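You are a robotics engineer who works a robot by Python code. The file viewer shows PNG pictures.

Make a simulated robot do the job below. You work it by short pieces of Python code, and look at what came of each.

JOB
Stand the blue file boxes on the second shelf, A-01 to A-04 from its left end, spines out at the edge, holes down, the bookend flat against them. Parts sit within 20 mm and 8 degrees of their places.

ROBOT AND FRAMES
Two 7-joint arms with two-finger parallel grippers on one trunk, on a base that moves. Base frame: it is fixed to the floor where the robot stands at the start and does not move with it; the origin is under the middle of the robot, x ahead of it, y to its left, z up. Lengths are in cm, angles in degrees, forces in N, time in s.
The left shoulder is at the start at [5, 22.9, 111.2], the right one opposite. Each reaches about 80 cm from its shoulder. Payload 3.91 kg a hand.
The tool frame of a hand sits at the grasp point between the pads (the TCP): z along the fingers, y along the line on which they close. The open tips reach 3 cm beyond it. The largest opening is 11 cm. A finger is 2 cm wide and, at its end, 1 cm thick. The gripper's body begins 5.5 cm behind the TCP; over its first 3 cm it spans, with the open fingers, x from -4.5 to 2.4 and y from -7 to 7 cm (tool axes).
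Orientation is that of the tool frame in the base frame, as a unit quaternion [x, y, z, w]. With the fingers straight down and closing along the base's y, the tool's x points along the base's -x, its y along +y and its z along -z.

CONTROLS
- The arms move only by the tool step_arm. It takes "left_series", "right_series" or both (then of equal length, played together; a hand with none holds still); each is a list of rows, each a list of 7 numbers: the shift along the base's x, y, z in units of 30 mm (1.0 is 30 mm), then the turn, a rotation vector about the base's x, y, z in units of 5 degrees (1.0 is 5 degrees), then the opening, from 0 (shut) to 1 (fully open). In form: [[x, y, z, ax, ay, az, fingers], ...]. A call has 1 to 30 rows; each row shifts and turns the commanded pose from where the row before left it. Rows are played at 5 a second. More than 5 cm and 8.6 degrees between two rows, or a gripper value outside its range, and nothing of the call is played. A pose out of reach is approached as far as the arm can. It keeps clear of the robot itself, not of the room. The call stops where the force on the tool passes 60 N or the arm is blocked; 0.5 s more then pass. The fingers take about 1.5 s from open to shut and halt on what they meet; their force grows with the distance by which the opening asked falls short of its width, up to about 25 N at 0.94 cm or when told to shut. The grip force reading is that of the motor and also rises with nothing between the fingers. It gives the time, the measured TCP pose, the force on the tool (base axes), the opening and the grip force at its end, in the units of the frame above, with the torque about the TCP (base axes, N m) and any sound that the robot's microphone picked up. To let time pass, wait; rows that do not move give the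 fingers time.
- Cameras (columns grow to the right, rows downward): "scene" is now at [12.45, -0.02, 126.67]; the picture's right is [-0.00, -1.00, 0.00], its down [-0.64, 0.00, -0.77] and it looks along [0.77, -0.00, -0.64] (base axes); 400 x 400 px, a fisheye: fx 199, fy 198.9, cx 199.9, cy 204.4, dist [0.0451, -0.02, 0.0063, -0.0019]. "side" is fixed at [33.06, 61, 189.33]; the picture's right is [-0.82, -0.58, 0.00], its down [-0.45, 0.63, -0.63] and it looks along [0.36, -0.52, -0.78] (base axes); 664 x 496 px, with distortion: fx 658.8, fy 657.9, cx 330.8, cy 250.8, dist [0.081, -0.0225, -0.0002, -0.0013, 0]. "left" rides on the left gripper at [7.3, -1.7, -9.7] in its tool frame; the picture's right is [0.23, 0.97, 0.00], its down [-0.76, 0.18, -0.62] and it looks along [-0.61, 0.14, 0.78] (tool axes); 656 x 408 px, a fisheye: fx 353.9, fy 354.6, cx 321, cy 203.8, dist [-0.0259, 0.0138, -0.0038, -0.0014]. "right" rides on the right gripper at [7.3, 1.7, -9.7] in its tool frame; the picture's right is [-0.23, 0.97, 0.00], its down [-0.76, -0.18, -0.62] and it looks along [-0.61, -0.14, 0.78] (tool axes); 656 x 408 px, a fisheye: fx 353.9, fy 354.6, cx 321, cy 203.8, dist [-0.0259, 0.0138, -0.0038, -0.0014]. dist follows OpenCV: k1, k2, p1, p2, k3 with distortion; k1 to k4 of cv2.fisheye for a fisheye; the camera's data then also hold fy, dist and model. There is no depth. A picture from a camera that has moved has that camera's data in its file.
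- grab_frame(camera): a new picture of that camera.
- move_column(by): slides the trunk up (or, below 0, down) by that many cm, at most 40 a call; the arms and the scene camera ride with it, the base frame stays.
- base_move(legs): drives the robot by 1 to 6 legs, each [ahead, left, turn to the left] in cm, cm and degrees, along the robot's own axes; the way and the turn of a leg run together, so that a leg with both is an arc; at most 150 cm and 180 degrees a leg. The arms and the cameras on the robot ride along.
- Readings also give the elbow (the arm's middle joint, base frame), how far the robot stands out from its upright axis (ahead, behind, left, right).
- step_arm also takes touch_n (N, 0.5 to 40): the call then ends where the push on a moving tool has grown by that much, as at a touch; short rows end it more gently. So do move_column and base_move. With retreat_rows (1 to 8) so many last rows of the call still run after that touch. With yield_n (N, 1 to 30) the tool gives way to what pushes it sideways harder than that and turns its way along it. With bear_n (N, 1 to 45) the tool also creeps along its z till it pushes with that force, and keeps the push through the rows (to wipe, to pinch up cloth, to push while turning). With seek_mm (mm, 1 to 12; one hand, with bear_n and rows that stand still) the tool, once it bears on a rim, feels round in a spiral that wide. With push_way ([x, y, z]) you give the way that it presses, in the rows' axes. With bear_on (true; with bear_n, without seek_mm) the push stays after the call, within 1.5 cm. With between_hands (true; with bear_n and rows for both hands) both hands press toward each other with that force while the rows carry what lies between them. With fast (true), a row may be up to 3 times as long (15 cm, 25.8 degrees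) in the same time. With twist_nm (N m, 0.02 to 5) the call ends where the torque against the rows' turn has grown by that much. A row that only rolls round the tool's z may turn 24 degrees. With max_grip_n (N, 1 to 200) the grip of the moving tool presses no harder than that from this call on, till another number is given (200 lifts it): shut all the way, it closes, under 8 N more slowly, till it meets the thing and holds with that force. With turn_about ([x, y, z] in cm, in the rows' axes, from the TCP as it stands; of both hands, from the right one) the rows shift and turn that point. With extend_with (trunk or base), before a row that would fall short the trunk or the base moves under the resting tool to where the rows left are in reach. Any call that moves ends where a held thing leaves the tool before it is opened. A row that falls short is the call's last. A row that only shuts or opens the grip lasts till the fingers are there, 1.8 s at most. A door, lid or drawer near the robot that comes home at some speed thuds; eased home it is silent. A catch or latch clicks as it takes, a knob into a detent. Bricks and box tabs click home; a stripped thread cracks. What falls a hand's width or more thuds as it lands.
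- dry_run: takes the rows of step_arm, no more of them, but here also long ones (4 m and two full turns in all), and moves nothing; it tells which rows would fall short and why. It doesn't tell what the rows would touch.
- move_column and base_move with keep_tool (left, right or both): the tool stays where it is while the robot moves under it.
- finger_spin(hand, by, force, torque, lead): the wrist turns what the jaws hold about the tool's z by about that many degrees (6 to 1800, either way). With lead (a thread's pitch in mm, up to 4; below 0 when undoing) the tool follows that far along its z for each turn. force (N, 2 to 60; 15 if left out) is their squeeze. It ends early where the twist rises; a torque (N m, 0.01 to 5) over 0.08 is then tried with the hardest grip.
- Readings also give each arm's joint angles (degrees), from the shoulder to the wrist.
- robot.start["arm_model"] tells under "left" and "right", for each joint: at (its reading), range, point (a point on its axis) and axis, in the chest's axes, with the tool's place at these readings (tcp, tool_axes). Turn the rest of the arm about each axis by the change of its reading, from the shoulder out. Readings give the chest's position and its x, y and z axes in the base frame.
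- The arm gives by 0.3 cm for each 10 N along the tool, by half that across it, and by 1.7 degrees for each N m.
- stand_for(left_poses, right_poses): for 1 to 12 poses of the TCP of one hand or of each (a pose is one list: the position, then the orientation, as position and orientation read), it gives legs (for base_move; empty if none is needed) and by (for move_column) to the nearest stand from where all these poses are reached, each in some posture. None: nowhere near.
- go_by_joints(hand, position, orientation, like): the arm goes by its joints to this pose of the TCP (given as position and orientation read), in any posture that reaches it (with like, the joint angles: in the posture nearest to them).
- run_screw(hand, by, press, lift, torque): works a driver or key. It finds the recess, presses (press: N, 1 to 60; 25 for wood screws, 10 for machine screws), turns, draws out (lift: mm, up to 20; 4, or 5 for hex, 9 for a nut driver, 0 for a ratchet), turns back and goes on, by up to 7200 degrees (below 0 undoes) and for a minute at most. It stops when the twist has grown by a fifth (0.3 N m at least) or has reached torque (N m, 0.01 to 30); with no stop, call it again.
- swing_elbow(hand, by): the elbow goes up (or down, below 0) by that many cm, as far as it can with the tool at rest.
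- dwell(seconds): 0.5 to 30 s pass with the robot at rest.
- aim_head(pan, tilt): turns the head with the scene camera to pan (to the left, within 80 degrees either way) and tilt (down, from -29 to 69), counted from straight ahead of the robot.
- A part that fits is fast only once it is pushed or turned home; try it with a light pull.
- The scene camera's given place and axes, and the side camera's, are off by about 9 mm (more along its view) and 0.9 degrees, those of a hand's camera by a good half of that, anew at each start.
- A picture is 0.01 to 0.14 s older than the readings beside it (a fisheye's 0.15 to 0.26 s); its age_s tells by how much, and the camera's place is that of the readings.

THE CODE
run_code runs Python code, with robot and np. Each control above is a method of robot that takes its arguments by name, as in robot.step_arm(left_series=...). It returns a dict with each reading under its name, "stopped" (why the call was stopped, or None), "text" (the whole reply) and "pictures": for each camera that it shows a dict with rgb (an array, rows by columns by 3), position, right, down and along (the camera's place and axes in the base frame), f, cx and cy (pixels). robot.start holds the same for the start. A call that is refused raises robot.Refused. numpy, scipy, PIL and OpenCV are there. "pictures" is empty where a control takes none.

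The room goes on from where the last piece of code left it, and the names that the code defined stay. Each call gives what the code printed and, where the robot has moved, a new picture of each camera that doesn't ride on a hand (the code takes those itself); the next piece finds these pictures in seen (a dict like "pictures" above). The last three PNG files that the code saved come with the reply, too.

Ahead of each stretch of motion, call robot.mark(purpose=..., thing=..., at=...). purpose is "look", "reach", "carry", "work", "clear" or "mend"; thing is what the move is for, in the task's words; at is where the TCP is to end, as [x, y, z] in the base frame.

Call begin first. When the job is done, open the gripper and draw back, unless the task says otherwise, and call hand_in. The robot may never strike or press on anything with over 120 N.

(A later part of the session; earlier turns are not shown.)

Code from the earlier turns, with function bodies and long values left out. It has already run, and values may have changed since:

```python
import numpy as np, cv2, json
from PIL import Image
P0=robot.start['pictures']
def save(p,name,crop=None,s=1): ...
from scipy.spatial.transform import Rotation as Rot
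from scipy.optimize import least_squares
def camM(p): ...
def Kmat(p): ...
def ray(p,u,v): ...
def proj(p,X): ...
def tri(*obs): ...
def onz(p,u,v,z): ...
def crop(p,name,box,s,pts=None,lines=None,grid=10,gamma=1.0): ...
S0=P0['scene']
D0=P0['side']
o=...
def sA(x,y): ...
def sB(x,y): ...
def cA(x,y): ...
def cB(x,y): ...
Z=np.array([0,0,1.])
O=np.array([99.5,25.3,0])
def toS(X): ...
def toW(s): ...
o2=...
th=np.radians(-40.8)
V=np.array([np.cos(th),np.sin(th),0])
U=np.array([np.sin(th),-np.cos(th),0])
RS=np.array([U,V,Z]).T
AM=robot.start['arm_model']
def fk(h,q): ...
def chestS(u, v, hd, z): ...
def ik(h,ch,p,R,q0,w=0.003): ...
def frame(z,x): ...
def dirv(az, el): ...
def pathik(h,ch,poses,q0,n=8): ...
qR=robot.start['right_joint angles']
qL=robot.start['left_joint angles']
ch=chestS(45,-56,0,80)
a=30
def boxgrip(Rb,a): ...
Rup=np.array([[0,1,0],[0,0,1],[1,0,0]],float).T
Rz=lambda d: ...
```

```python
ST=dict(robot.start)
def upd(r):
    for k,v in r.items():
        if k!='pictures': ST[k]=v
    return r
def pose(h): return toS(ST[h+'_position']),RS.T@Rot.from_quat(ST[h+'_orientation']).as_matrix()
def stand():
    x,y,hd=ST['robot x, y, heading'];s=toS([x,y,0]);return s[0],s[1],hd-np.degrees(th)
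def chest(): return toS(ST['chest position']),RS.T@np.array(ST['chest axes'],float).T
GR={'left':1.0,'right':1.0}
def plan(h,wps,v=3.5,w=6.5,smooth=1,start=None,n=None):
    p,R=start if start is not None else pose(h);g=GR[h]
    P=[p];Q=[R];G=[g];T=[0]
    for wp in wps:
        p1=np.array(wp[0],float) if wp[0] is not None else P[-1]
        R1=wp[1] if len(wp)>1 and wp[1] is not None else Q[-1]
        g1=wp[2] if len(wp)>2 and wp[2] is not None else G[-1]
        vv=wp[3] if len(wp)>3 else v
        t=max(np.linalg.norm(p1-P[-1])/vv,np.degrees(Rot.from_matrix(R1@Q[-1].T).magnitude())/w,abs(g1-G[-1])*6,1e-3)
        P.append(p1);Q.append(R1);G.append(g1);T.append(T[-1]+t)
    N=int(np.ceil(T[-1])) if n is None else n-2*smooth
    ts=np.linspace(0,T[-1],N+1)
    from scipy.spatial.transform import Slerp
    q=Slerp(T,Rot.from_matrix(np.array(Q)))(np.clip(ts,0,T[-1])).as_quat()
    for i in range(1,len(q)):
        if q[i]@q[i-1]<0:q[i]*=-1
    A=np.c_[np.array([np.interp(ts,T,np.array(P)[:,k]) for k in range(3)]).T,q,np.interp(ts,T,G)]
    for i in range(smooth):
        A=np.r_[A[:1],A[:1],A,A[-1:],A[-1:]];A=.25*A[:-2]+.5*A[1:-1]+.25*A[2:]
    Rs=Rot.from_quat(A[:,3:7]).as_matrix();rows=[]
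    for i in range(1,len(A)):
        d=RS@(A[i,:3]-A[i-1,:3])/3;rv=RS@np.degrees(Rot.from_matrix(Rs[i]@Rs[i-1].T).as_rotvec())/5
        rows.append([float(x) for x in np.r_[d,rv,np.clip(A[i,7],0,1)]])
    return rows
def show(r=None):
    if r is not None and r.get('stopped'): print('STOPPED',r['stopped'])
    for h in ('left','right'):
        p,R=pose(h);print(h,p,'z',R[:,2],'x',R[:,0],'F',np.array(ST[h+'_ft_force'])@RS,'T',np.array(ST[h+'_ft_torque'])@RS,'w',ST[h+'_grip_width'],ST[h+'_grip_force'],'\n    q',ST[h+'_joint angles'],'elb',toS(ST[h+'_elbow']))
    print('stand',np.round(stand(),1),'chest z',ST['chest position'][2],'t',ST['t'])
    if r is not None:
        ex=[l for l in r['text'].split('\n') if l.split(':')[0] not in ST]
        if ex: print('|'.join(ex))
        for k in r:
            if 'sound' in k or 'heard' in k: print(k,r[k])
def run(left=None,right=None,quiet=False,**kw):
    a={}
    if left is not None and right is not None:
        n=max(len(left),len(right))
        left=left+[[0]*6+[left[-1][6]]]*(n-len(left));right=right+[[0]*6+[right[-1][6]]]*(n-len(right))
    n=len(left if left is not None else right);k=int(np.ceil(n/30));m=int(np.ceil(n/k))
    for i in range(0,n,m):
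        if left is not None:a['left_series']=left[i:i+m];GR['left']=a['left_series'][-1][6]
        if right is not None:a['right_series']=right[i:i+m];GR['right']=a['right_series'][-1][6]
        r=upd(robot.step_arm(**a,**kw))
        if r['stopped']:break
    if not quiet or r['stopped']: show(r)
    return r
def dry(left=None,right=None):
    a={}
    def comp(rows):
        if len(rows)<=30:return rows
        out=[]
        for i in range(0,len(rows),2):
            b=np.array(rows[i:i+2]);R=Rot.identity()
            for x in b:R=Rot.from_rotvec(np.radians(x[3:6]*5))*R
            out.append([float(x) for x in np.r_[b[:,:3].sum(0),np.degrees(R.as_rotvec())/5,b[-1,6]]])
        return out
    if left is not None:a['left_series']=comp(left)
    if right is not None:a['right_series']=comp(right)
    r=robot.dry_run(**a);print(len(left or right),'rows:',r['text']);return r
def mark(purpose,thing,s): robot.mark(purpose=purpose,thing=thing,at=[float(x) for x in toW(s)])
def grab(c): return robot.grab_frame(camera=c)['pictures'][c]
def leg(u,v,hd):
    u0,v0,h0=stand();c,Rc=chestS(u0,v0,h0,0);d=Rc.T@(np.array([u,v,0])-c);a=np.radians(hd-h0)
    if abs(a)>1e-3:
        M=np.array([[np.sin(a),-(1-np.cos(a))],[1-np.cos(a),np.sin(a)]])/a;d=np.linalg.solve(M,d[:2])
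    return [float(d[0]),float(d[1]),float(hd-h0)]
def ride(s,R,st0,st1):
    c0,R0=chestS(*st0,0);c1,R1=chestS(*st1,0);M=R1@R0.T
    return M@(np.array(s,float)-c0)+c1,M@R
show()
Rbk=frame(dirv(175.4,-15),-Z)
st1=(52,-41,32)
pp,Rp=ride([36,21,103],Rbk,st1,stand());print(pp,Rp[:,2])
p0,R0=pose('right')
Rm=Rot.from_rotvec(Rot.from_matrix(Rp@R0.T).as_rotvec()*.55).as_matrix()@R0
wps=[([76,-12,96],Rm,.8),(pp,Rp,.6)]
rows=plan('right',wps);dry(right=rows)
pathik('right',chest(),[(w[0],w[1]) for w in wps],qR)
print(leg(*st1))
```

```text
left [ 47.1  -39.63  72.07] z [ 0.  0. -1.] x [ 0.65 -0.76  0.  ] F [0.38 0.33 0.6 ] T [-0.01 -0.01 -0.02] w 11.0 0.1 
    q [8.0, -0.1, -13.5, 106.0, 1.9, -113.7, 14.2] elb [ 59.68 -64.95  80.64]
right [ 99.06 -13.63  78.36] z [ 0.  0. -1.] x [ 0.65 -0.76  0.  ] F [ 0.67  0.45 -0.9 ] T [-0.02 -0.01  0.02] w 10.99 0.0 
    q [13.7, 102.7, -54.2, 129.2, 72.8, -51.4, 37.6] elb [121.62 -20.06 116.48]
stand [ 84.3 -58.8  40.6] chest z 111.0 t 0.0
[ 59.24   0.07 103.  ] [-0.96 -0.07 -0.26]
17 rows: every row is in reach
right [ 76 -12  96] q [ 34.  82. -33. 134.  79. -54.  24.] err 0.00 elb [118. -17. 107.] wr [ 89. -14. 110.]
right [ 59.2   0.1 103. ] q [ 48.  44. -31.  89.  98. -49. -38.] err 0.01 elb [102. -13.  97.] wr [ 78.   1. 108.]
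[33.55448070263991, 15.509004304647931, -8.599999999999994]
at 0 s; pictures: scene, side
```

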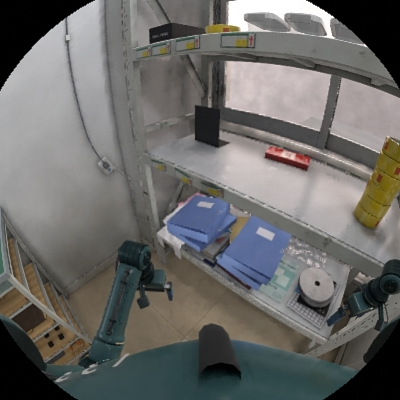

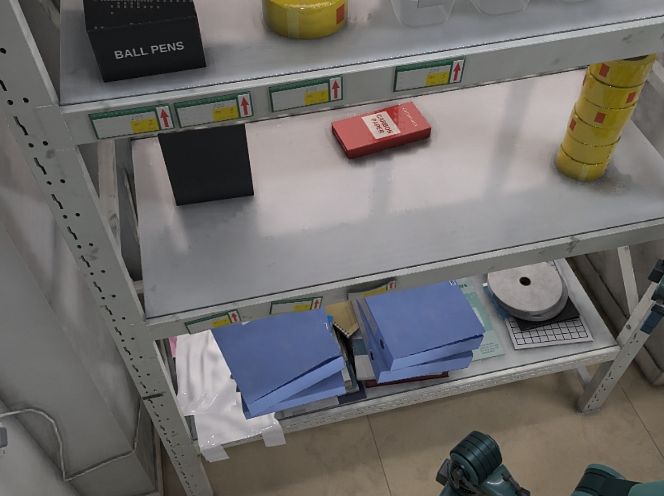

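```python
mark('reach','bookend',pp)
r=run(right=rows)
print(r['text'])
R1=grab('right');save(R1,'a.png',None,2)
```

```text
left [ 47.11 -39.63  72.07] z [ 0.  0. -1.] x [ 0.65 -0.76  0.  ] F [-0.3  -0.26 -0.4 ] T [0.01 0.01 0.01] w 11.0 0.0 
    q [8.0, -0.1, -13.5, 106.0, 1.9, -113.7, 14.2] elb [ 59.68 -64.95  80.64]
right [ 59.33  -0.13 103.03] z [-0.96 -0.07 -0.26] x [ 0.26  0.02 -0.97] F [ 0.56 -0.04 -0.5 ] T [ 0.    0.03 -0.01] w 6.58 0.0 
    q [47.5, 43.2, -29.5, 89.0, 97.9, -49.4, -38.5] elb [102.01 -12.73  96.68]
stand [ 84.3 -58.8  40.6] chest z 111.0 t 3.9
t: 3.9
left_position: [38.72, 15.53, 72.07]
left_orientation: [0.0, 1.0, 0.0, 0.0]
left_ft_force: [0.0, 0.4, -0.4]
left_ft_torque: [0.0, -0.01, 0.01]
left_grip_width: 11.0
left_grip_force: 0.0
left_joint angles: [8.0, -0.1, -13.5, 106.0, 1.9, -113.7, 14.2]
left_elbow: [11.34, 22.56, 80.64]
right_position: [60.63, -19.53, 103.03]
right_orientation: [-0.357, 0.709, 0.273, 0.543]
right_ft_force: [-0.4, -0.4, -0.5]
right_ft_torque: [0.02, -0.02, -0.01]
right_grip_width: 6.58
right_grip_force: 0.0
right_joint angles: [47.5, 43.2, -29.5, 89.0, 97.9, -49.4, -38.5]
right_elbow: [23.21, -43.6, 96.68]
right joints allow a turn about the tool's z of: [240.0, -130.0]
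trunk travel left (down, up): [-33.2, 17.1]
robot x, y, heading: [-0.15, -0.09, -0.2]
stands out: [66.1, 29.5, 29.5, 50.6]
chest position: [-0.01, 0.01, 111.0]
chest axes: [[1.0, 0.0, 0.0], [0.0, 1.0, 0.0001], [0.0, -0.0001, 1.0]]
head pan, tilt: [-0.1, 39.5]
at 4 s; pictures: scene, side, a.png
```

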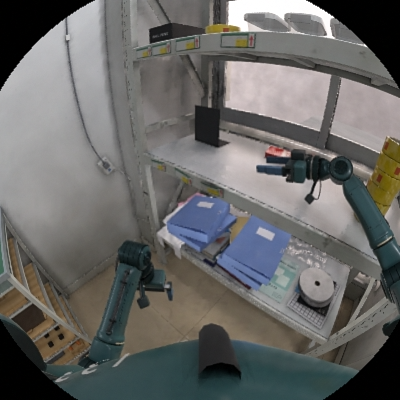

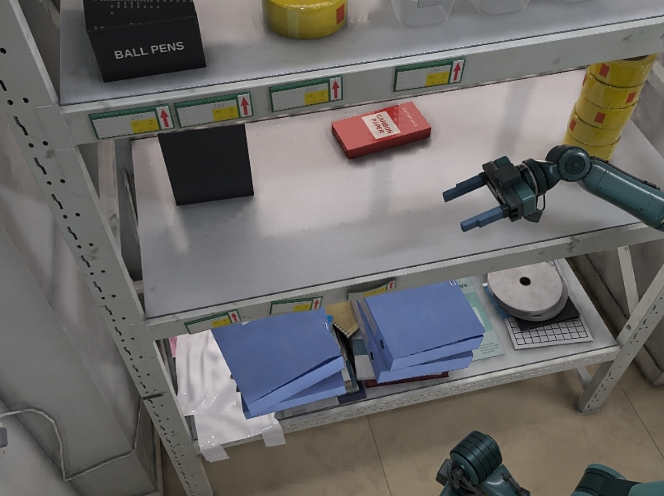

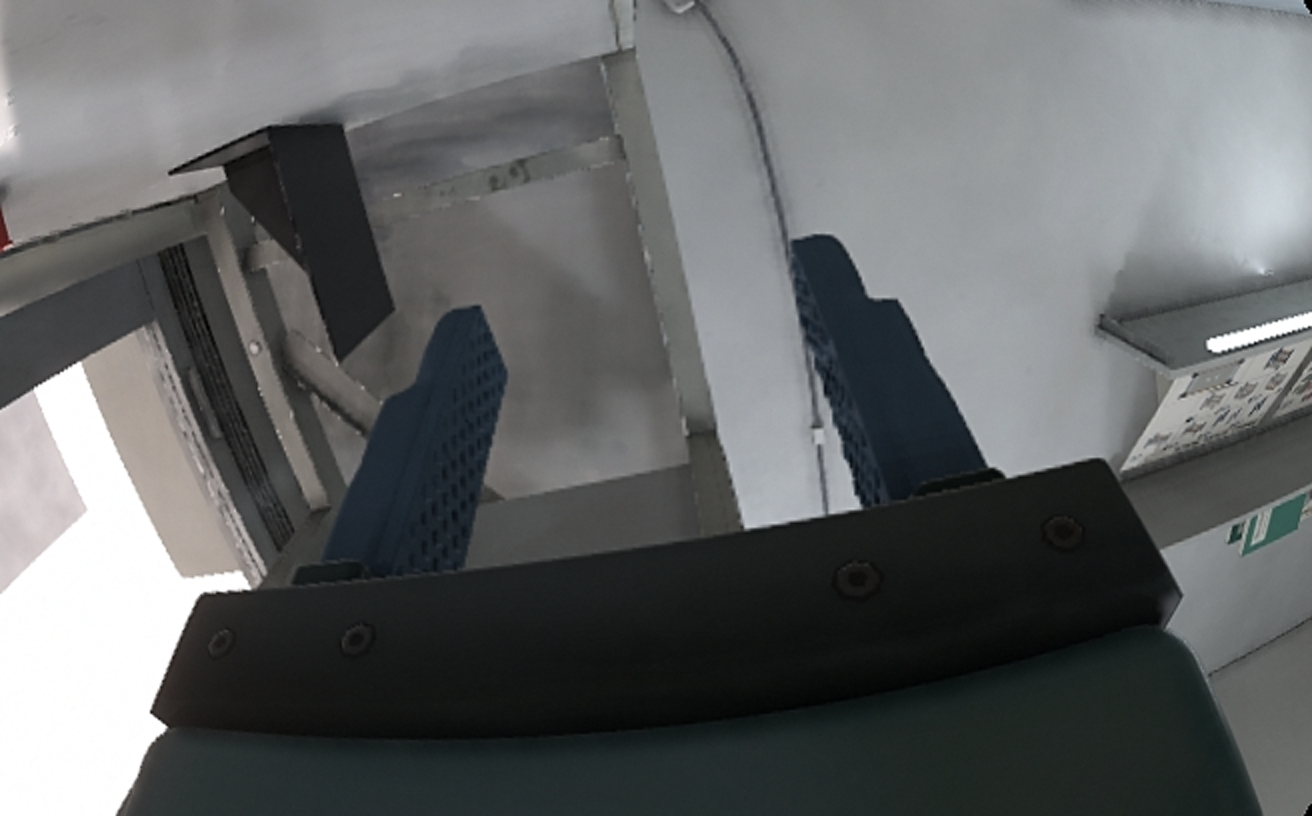

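```python
S1=seen['scene'];D1=seen['side']
mark('reach','bookend',[36,21,103])
r=upd(robot.base_move(legs=[leg(*st1)]));show(r)
R2=grab('right');L2=grab('left');S2=grab('scene');D2=grab('side')
save(R2,'a.png',None,2);save(L2,'b.png',None,2);save(S2,'c.png',None,3)
```

```text
left [ 18.6  -16.62  72.12] z [ 0.  0. -1.] x [ 0.53 -0.85  0.  ] F [ 0.37 -0.74  0.7 ] T [ 0.02  0.01 -0.01] w 11.0 0.0 
    q [8.0, -0.1, -13.5, 106.0, 1.9, -113.8, 14.2] elb [ 27.25 -43.43  80.49]
right [ 36.42  20.62 102.96] z [-0.96  0.08 -0.26] x [ 0.26 -0.02 -0.97] F [-0.52 -0.32  0.1 ] T [0.03 0.03 0.01] w 6.58 0.0 
    q [47.5, 43.2, -29.6, 89.0, 97.8, -49.3, -38.3] elb [76.36  1.38 96.76]
stand [ 51.6 -41.4  32.2] chest z 111.14 t 6.3
at 6 s; pictures: scene, side, a.png, b.png, c.png
```

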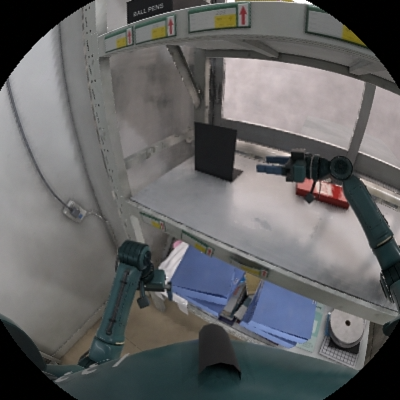

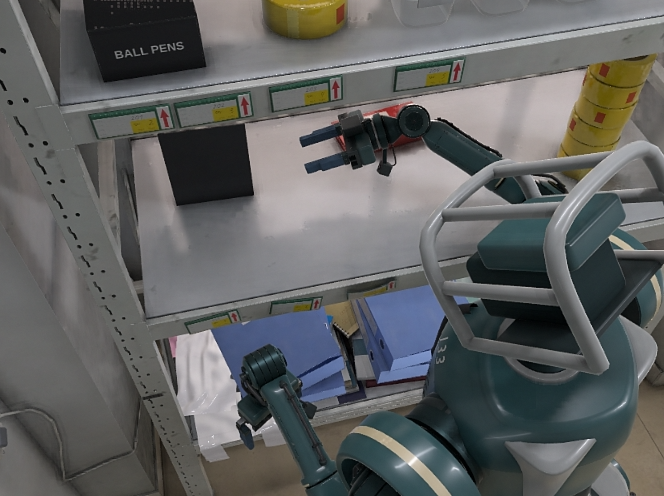

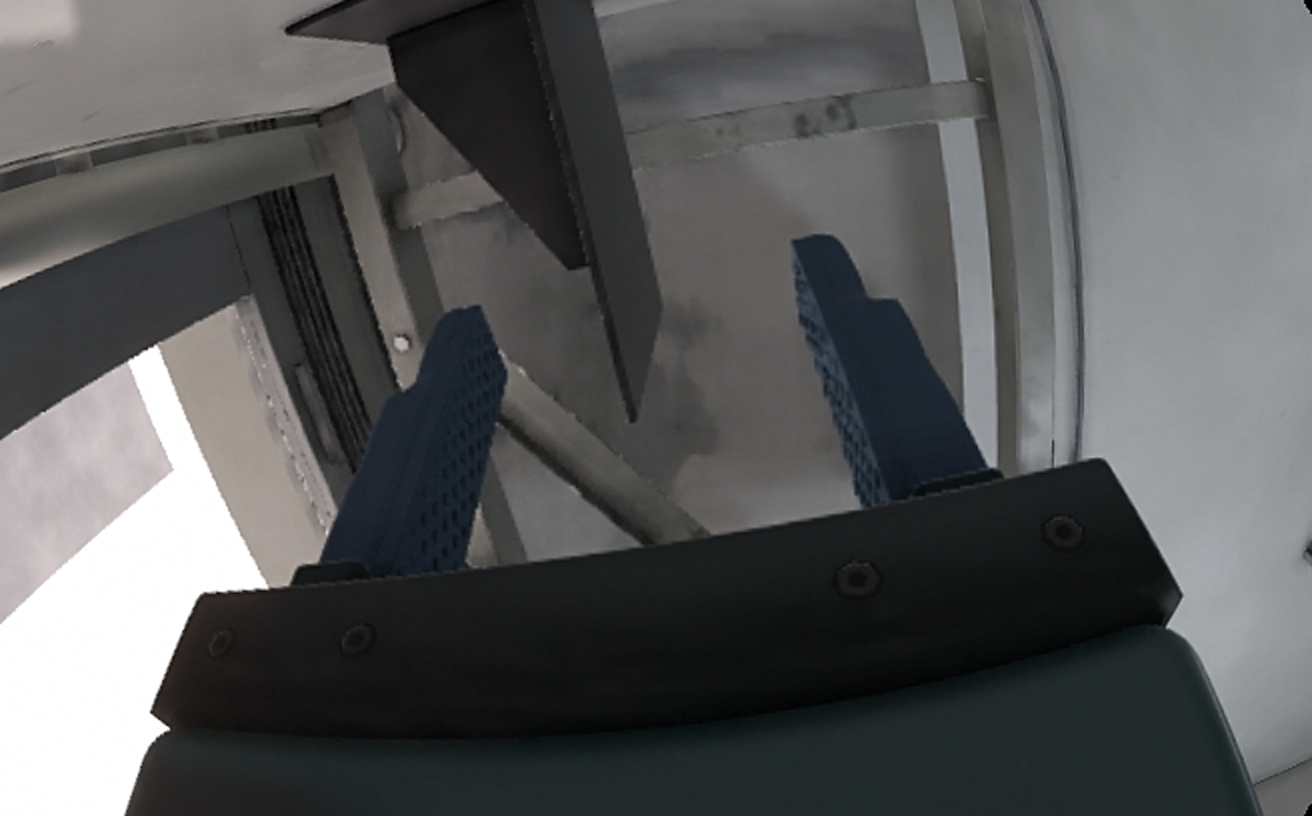

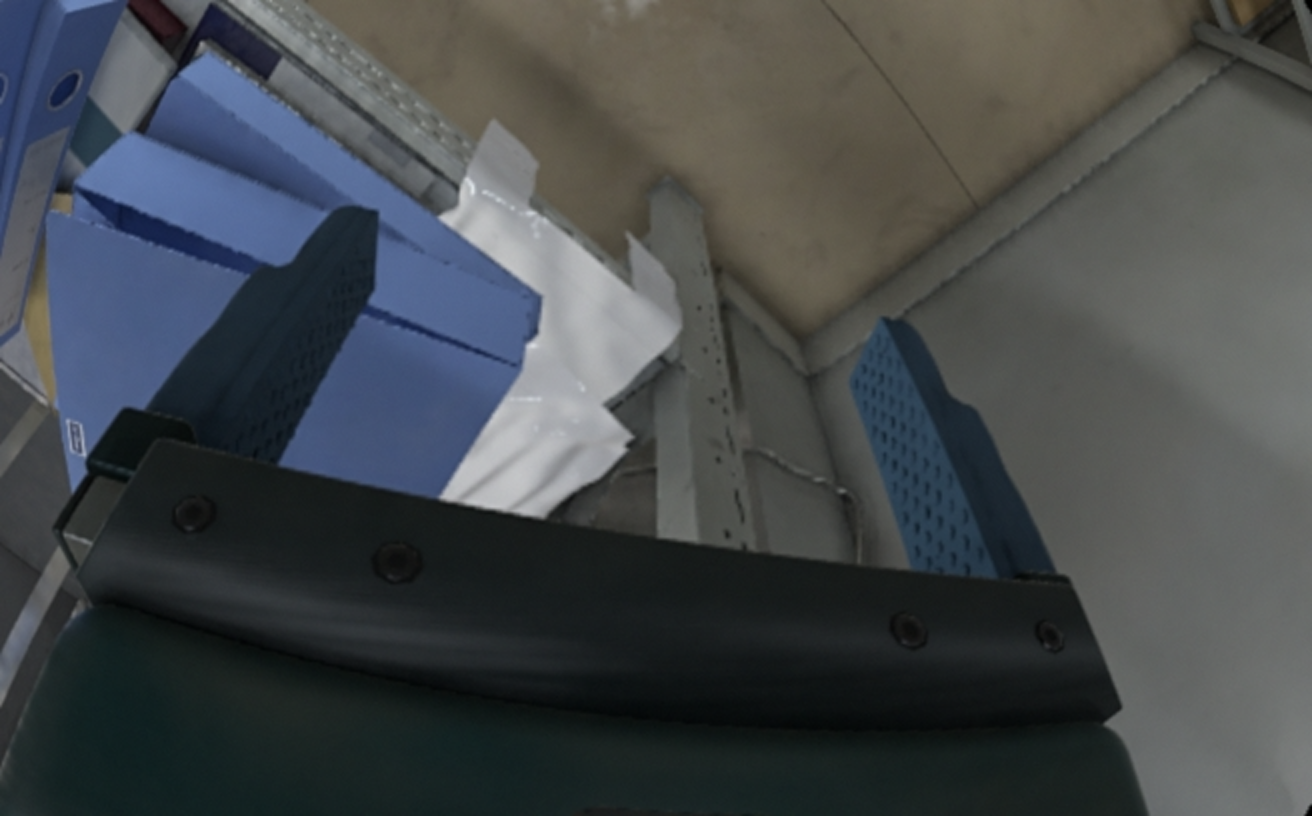

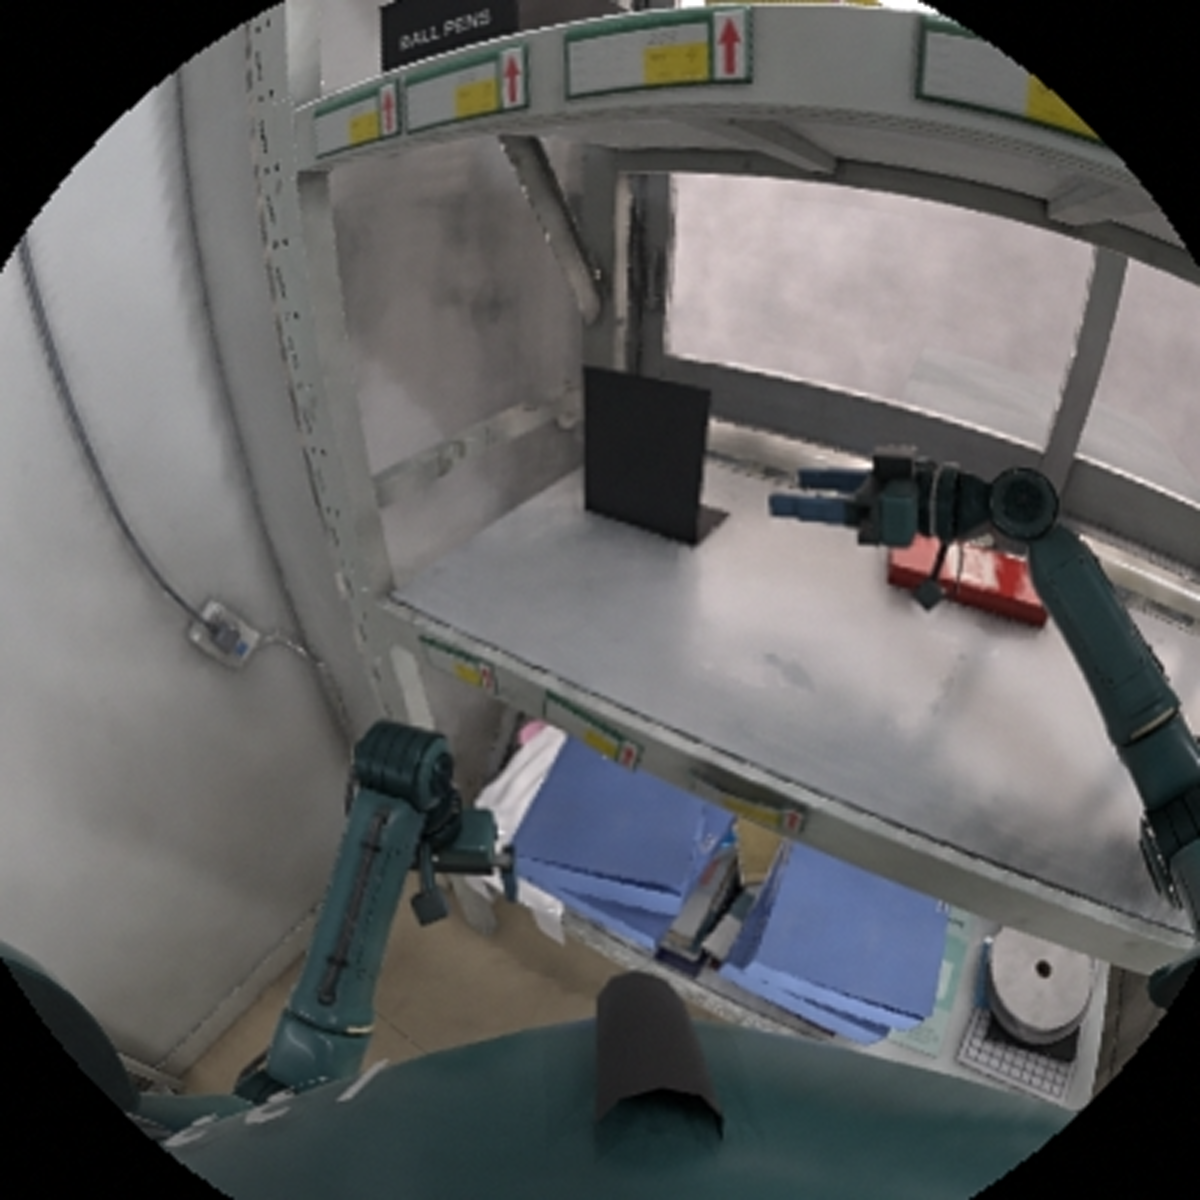

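```python
ST2=dict(ST)
def tiles(name,items,cols=2):
    ims=[crop(p,None,b,s,grid=g,gamma=ga) for p,b,s,g,ga in items]
    H=max(i.shape[0] for i in ims);W=max(i.shape[1] for i in ims)
    rows_=int(np.ceil(len(ims)/cols));out=np.zeros((H*rows_,W*cols,3),np.uint8)
    for k,i in enumerate(ims): out[(k//cols)*H:(k//cols)*H+i.shape[0],(k%cols)*W:(k%cols)*W+i.shape[1]]=i
    Image.fromarray(out).save(name)
tiles('a.png',[(D1,(430,170,510,240),8,10,.7),(D2,(290,115,370,185),8,10,.7),(S1,(250,150,290,185),16,5,.7),(D2,(150,115,278,227),5,10,.7)])
tiles('b.png',[(R1,(75,50,215,190),4.5,10,.6),(R1,(270,0,340,70),9,10,.7),(S2,(185,115,255,185),9,10,.7),(S2,(110,150,180,220),9,10,.7)])
print(r['text'])
```

```text
t: 6.3
left_position: [74.76, 22.08, 72.12]
left_orientation: [0.076, 0.997, 0.0, 0.0]
left_ft_force: [-0.8, 0.2, 0.7]
left_ft_torque: [-0.01, -0.02, -0.01]
left_grip_width: 11.0
left_grip_force: 0.0
left_joint angles: [8.0, -0.1, -13.5, 106.0, 1.9, -113.8, 14.2]
left_elbow: [48.82, 33.05, 80.49]
right_position: [91.31, -15.74, 102.96]
right_orientation: [-0.302, 0.734, 0.231, 0.562]
right_ft_force: [0.1, 0.6, 0.1]
right_ft_torque: [0.0, -0.04, 0.01]
right_grip_width: 6.58
right_grip_force: 0.0
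right_joint angles: [47.5, 43.2, -29.6, 89.0, 97.8, -49.3, -38.3]
right_elbow: [50.65, -33.41, 96.76]
trunk travel left (down, up): [-33.2, 17.1]
robot x, y, heading: [34.45, 13.28, -8.6]
stands out: [66.0, 29.5, 29.5, 50.6]
chest position: [34.2, 12.76, 111.14]
chest axes: [[0.9884, -0.1519, 0.0004], [0.1519, 0.9884, 0.0], [-0.0004, 0.0, 1.0]]
head pan, tilt: [-0.1, 39.5]
at 6 s; pictures: a.png, b.png
```

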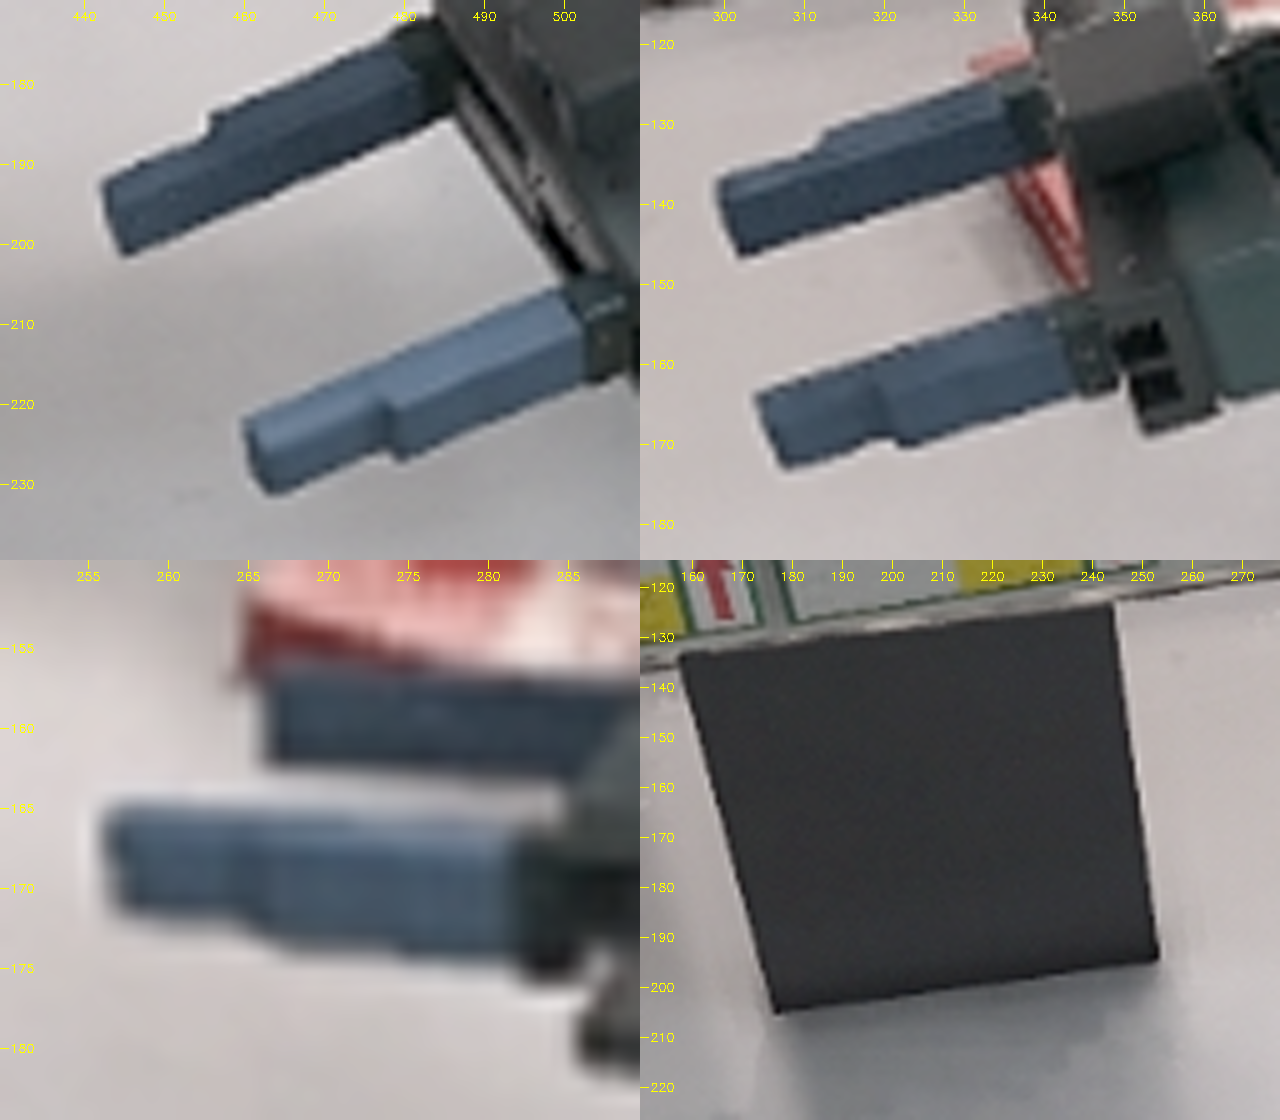

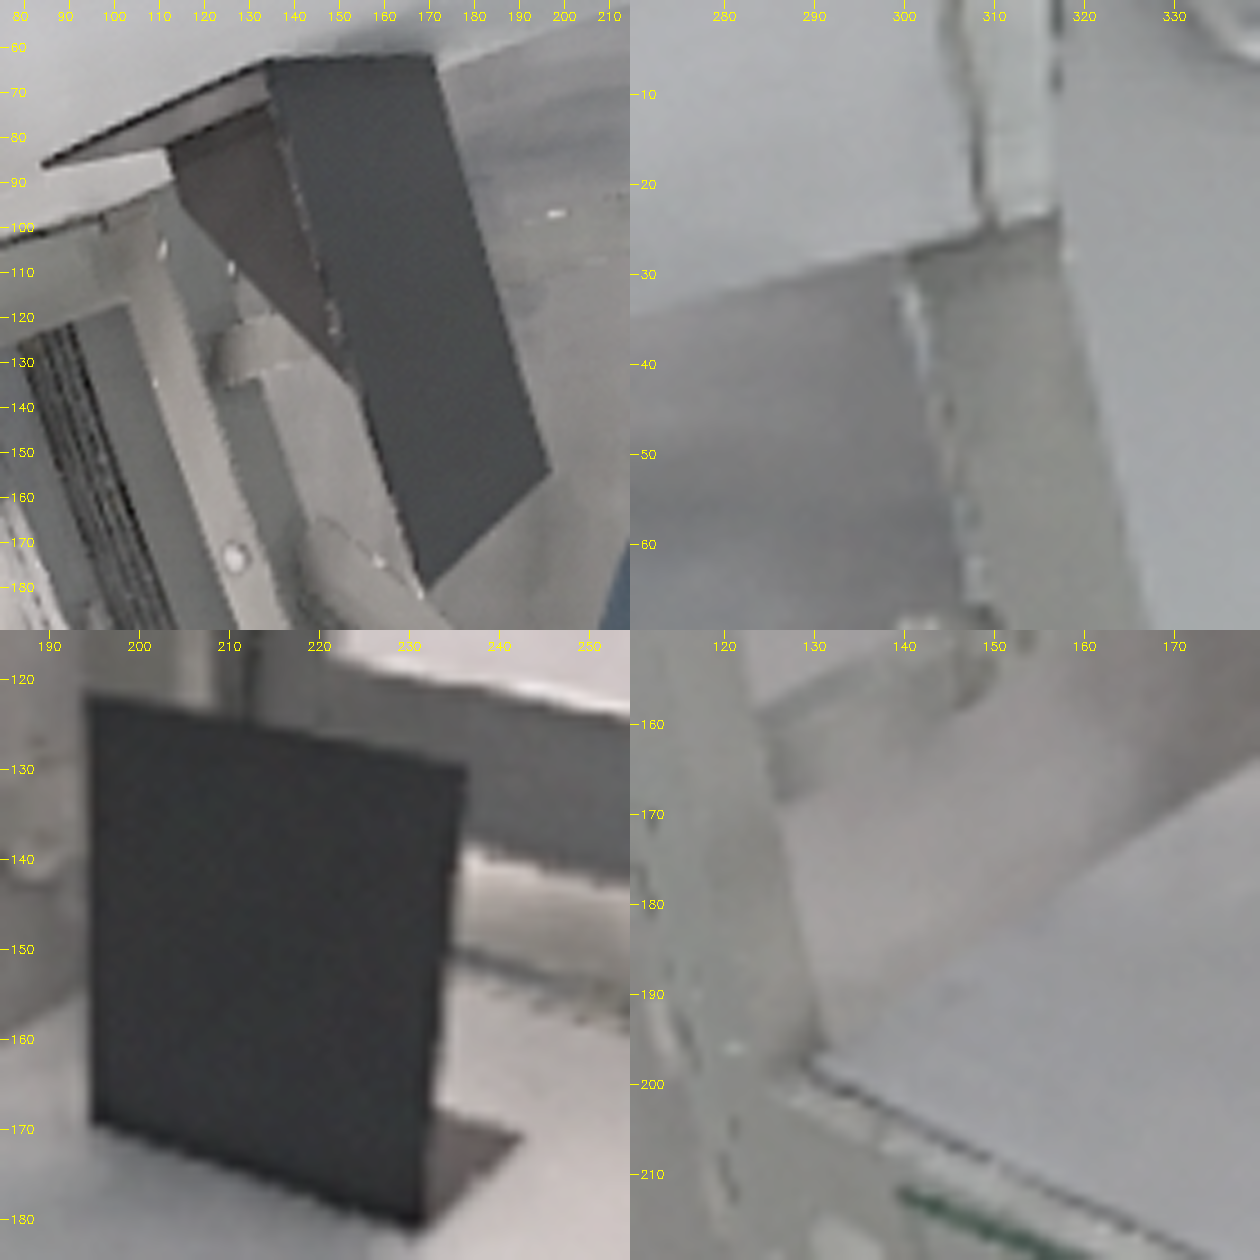

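```python
CAL={c:np.zeros(6) for c in ('scene','side','left','right')}
def cor(p,c,cal=None):
    x=(cal or CAL)[c];M=camM(p);M2=M@Rot.from_rotvec(np.radians(x[:3])).as_matrix();q=dict(p)
    q['position']=np.array(p['position'])+M@x[3:];q['right'],q['down'],q['along']=M2.T
    # into shelf frame
    q['position']=toS(q['position'])
    for k in ('right','down','along'): q[k]=q[k]@RS
    return q
def toolpose(p,h):
    # tool pose (shelf frame) from a hand camera picture's nominal place
    sg=1 if h=='left' else -1
    return None
OBS=[];FIX={}
def ob(n,p,c,u,v,s=0.7): OBS.append((n,p,c,u,v,s))
def t4(box,s,x,y): return box[0]+(x+.5)/s-.5,box[1]+(y+.5)/s-.5
def h2(x,y): return x/2-.25,y/2-.25
def s3(x,y): return x/3-.33,y/3-.33
def tp(pos,quat,loc): return toS(np.array(pos)+Rot.from_quat(quat).as_matrix()@np.array(loc,float))
pR1=([60.63,-19.53,103.03],[-0.357,0.709,0.273,0.543]);pR2=(ST2['right_position'],ST2['right_orientation']);pL2=(ST2['left_position'],ST2['left_orientation'])
w=6.58/2
FIX['f1a']=tp(*pR1,[0,-w-.45,3]);FIX['f1b']=tp(*pR1,[0,w+.45,3]);FIX['f2a']=tp(*pR2,[0,-w-.45,3]);FIX['f2b']=tp(*pR2,[0,w+.45,3])
ob('f1a',D1,'side',443.7,196.5,1);ob('f1b',D1,'side',461.7,226.3,1);ob('f2a',D2,'side',300.4,141.5,1);ob('f2b',D2,'side',305.8,168.2,1)
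ob('f1a',S1,'scene',266.2,159.5);ob('f1b',S1,'scene',256.6,168.2)
FIX['r1']=tp(*pR2,[.9,-w,3]);FIX['r2']=tp(*pR2,[-.9,-w,3]);FIX['r3']=tp(*pR2,[.9,w,3])
ob('r1',R2,'right',*h2(480,306),3);ob('r2',R2,'right',*h2(508,368),3);ob('r3',R2,'right',*h2(791,241),3)
FIX['l1']=tp(*pL2,[.9,-5.5,3]);FIX['l2']=tp(*pL2,[-.9,5.5,3]);FIX['l3']=tp(*pL2,[.9,5.5,3]);FIX['l4']=tp(*pL2,[-.9,-5.5,3])
ob('l1',L2,'left',*h2(378,210),3);ob('l2',L2,'left',*h2(850,382),3);ob('l3',L2,'left',*h2(882,317),3);ob('l4',L2,'left',*h2(374,290),4)
b=(75,50)
for n,q in dict(kBL=(433,53),kBR=(271,58),kTL=(552,470),kTR=(427,591),kF=(40,165)).items(): ob(n,R1,'right',*t4(b,4.5,*q))
ob('kTL',R2,'right',*h2(663,311));ob('kTR',R2,'right',*h2(636,422));ob('kF',R2,'right',*h2(285,32))
for n,q in dict(kBL=(90,493),kBR=(419,606),kTL=(85,67),kTR=(468,137),kF=(525,508)).items(): ob(n,S2,'scene',*t4((185,115),9,*q),.5)
for n,q in dict(kBL=(677,445),kBR=(886,517),kTL=(676,140),kTR=(901,174),kF=(995,472)).items(): ob(n,S0,'scene',*t4((120,90),9,*q),.5)
ob('kBL',D2,'side',*t4((150,115),5,135,455));ob('kBR',D2,'side',*t4((150,115),5,520,400))
ob('sFL',D0,'side',*t4((90,230),6,335,530),1);ob('sFL',R1,'right',*t4((270,0),9,360,232),1);ob('sFL',S2,'scene',*t4((110,150),9,175,440),1)
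ob('bolt',R1,'right',*t4(b,4.5,234,558));ob('bolt',R2,'right',*h2(402,344))
ob('reel',S0,'scene',*s3(951,850));ob('reel',D0,'side',*h2(1050,563));ob('reel',S2,'scene',*s3(1043,969));ob('reel',P0['right'],'right',394/1.5-.17,(950-612)/1.5-.17,1)
ob('redFL',S0,'scene',*s3(795,472));ob('redFL',D0,'side',*h2(698,318));ob('redFL',S2,'scene',*s3(888,582))
ob('redFR',S0,'scene',*s3(922,510));ob('redFR',D0,'side',*h2(861,272));ob('redFR',S2,'scene',*s3(1044,626))
for n,a,b_ in o2:
    ob(n,S0,'scene',*cA(*a)[1:],.8);ob(n,D0,'side',*cB(*b_)[1:],.8)
ob('Ltop FL top',L2,'left',*h2(522,366),1.5);ob('Ltop FR top',L2,'left',*h2(73,185),1.5);ob('Ltop FR bot',L2,'left',*h2(131,130),1.5)
ob('Llow FR top',L2,'left',*h2(176,75),1.5);ob('Llow FR bot',L2,'left',*h2(209,51),1.5);ob('navy FR',L2,'left',*h2(212,3),2);ob('Llow FL bot',L2,'left',*h2(543,297),2)
ob('lidFR',L2,'left',*h2(47,211),1.5);ob('lidFR',D0,'side',*cB(682,424)[1:],1)
ob('holeRl',L2,'left',*h2(65,90),1.5);ob('holeRl',D0,'side',*cB(818,429)[1:],1)
PTS={}
def ba(verbose=True):
    names=sorted({o_[0] for o_ in OBS if o_[0] not in FIX});cs=list(CAL)
    X0=[tri(*[(cor(p,c),u,v) for n,p,c,u,v,s in OBS if n==m])[0] for m in names]
    sg={'scene':[.55]*3+[.5,.5,.7],'side':[.55]*3+[.5,.5,.9],'left':[.35]*3+[.3]*3,'right':[.35]*3+[.3]*3}
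    def f(x):
        cal={c:x[6*i:6*i+6] for i,c in enumerate(cs)};X=dict(zip(names,x[24:].reshape(-1,3)));X.update(FIX);ch={};out=[]
        for n,p,c,u,v,s in OBS:
            if id(p) not in ch: ch[id(p)]=cor(p,c,cal)
            out.append((proj(ch[id(p)],X[n])[0]-[u,v])/s)
        return np.r_[np.ravel(out),np.concatenate([cal[c]/sg[c] for c in cs])]
    s=least_squares(f,np.r_[np.concatenate([CAL[c] for c in cs]),np.ravel(X0)],loss='soft_l1',f_scale=1.5,max_nfev=25)
    for i,c in enumerate(cs): CAL[c]=s.x[6*i:6*i+6];print(c,CAL[c])
    PTS.update(zip(names,s.x[24:].reshape(-1,3)));res=s.fun[:2*len(OBS)].reshape(-1,2)
    print('rms',np.sqrt((res**2).mean()))
    for o_,r_ in zip(OBS,res):
        if np.abs(r_).max()>2.2: print('  big',o_[0],o_[2],r_*o_[5])
    if verbose:
        for n in names: print(n,PTS[n])
ba()
```

```text
scene [ 0.88 -0.08 -0.1  -0.57 -0.26 -0.51]
side [ 0.23 -0.14 -0.   -0.28 -0.04  0.15]
left [-0.53  0.19 -0.13  0.16  0.15 -0.22]
right [ 0.35  0.   -0.02  0.21  0.14 -0.15]
rms 0.4469219252464452
  big Rlow FL top scene [ 1.45 -1.85]
Llow FL bot [13.06 -3.83 47.05]
Llow FR bot [36.41 -4.41 49.96]
Llow FR top [36.08 -4.21 53.28]
Ltop FL top [13.91 -4.47 55.24]
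Ltop FR bot [37.31  0.29 52.89]
Ltop FR top [36.81  0.7  58.07]
Rlow FL bot [45.18 -1.25 44.95]
Rlow FL top [45.54 -1.22 49.74]
Rlow FR bot [68.61 -1.52 43.43]
Rlow FR top [69.01 -1.07 49.68]
Rtop FL bot [47.7  -1.98 51.61]
Rtop FL top [48.09 -2.05 56.47]
Rtop FR bot [71.04  0.14 49.09]
Rtop FR top [71.43 -0.05 56.67]
bolt [ -0.77  47.6  110.04]
holeRl [45.38  4.6  48.29]
kBL [ 7.65 24.8  90.48]
kBR [23.43 23.97 90.6 ]
kF [24.02 33.8  90.63]
kTL [  7.88  24.79 109.11]
kTR [ 23.49  24.11 109.16]
lidFR [35.94 -0.42 61.36]
navy FR [42.83 -0.98 38.36]
redFL [45.46 29.89 90.51]
redFR [65.06 32.42 90.77]
redbook FR bot [64.79 -0.39 38.28]
reel [93.09 19.09 44.36]
sFL [-0.33 -1.48 90.36]
at 6 s; pictures: none, as the robot has not moved
```

```python
Rbk=frame(dirv(177,-15),-Z)
pg=np.array([20,24.4,104.5])
rows=plan('right',[([29,23.95,104.7],Rbk,.5),(pg,Rbk,.4,2.5)],v=3);dry(right=rows)
mark('reach','bookend',pg)
r=run(right=rows)
R3=grab('right');save(R3,'a.png',None,2)
```

```text
9 rows: every row is in reach
left [ 18.37 -16.67  71.88] z [ 0.  0. -1.] x [ 0.53 -0.85  0.  ] F [ 0.04 -0.36  0.4 ] T [ 0.    0.   -0.01] w 11.0 0.1 
    q [8.0, -0.1, -13.5, 106.0, 1.9, -113.7, 14.2] elb [ 27.06 -43.59  80.6 ]
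right [ 19.97  24.54 104.47] z [-0.97  0.06 -0.26] x [ 0.25 -0.02 -0.97] F [ 0.74  0.37 -0.5 ] T [-0.02 -0.02 -0.01] w 4.39 0.1 
    q [68.9, 14.4, -36.1, 48.9, 92.5, -49.8, -50.8] elb [ 59.1    3.27 101.73]
stand [ 51.9 -41.3  32. ] chest z 111.25 t 8.7
at 9 s; pictures: scene, side, a.png
```

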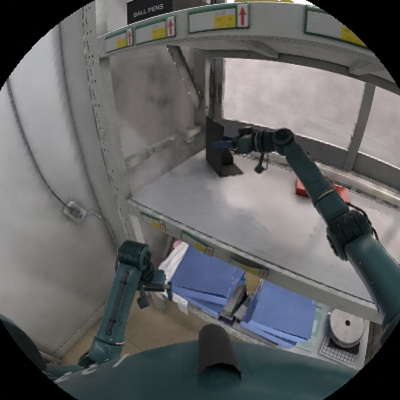

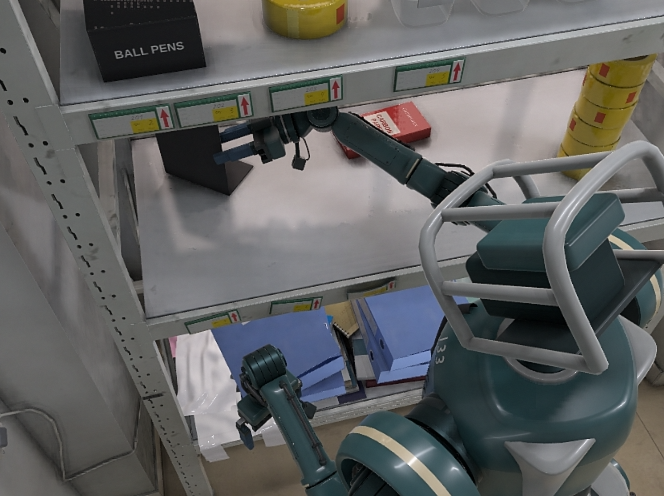

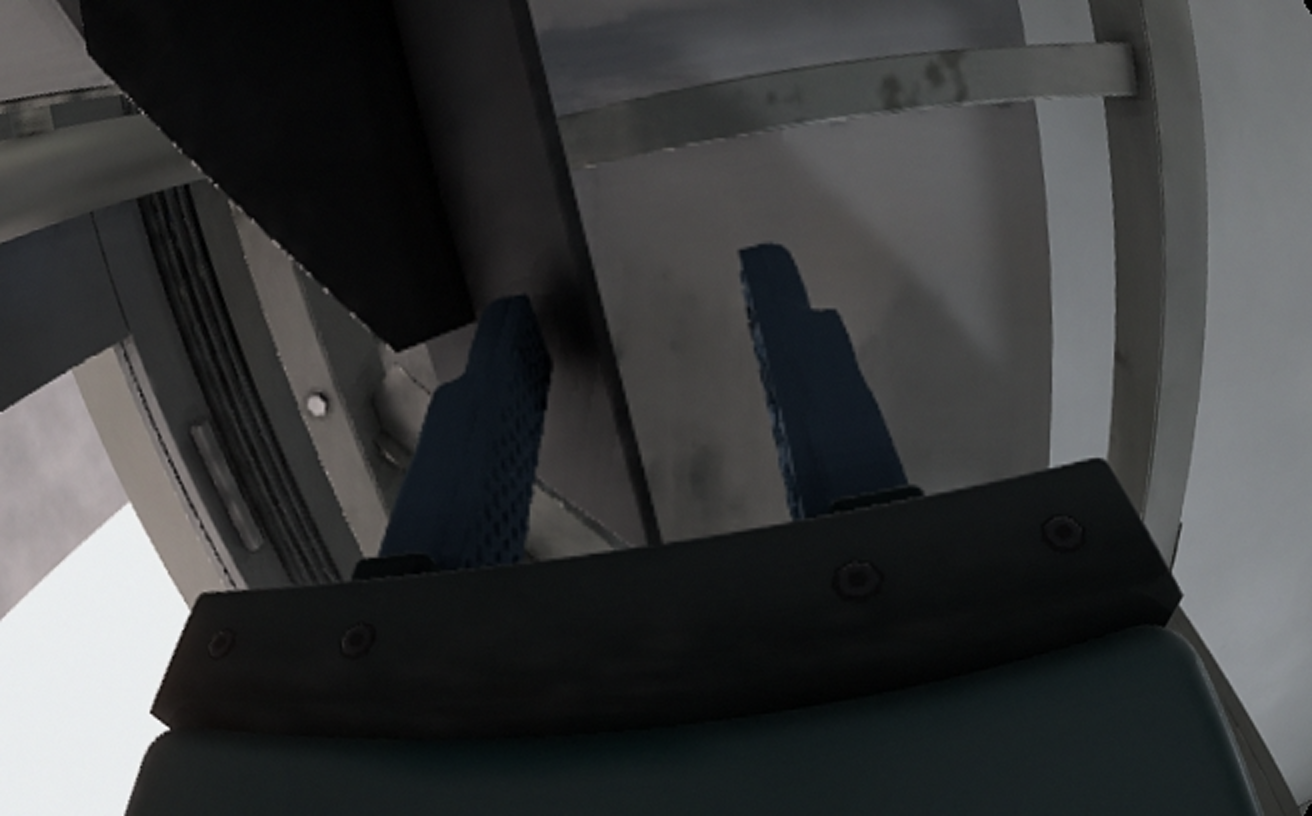

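```python
S3=seen['scene'];D3=seen['side'];ST3=dict(ST)
tiles('a.png',[(D3,(145,105,285,215),5,10,.55),(S3,(195,105,275,185),7,10,.55)])
c=cor(R3,'right');p,R=pose('right')
Ls=[]
for x0,x1,y0,y1,z in [(-4.5,2.4,-7,7,-5.5)]:
    cs=[p+R@np.array(k) for k in [(x0,y0,z),(x1,y0,z),(x1,y1,z),(x0,y1,z)]]
    Ls+=[(cs[i],cs[(i+1)%4]) for i in range(4)]
old=[PTS[k] for k in ('kBL','kBR','kTR','kTL')];Ls+=[(old[i],old[(i+1)%4],(0,255,0)) for i in range(4)]
crop(cor(D3,'side'),'b.png',(145,95,345,215),6,lines=Ls,gamma=.6)
crop(c,'c.png',(0,0,656,408),2,lines=Ls,gamma=.5,grid=50)
```

```text
at 9 s; pictures: a.png, b.png, c.png
```

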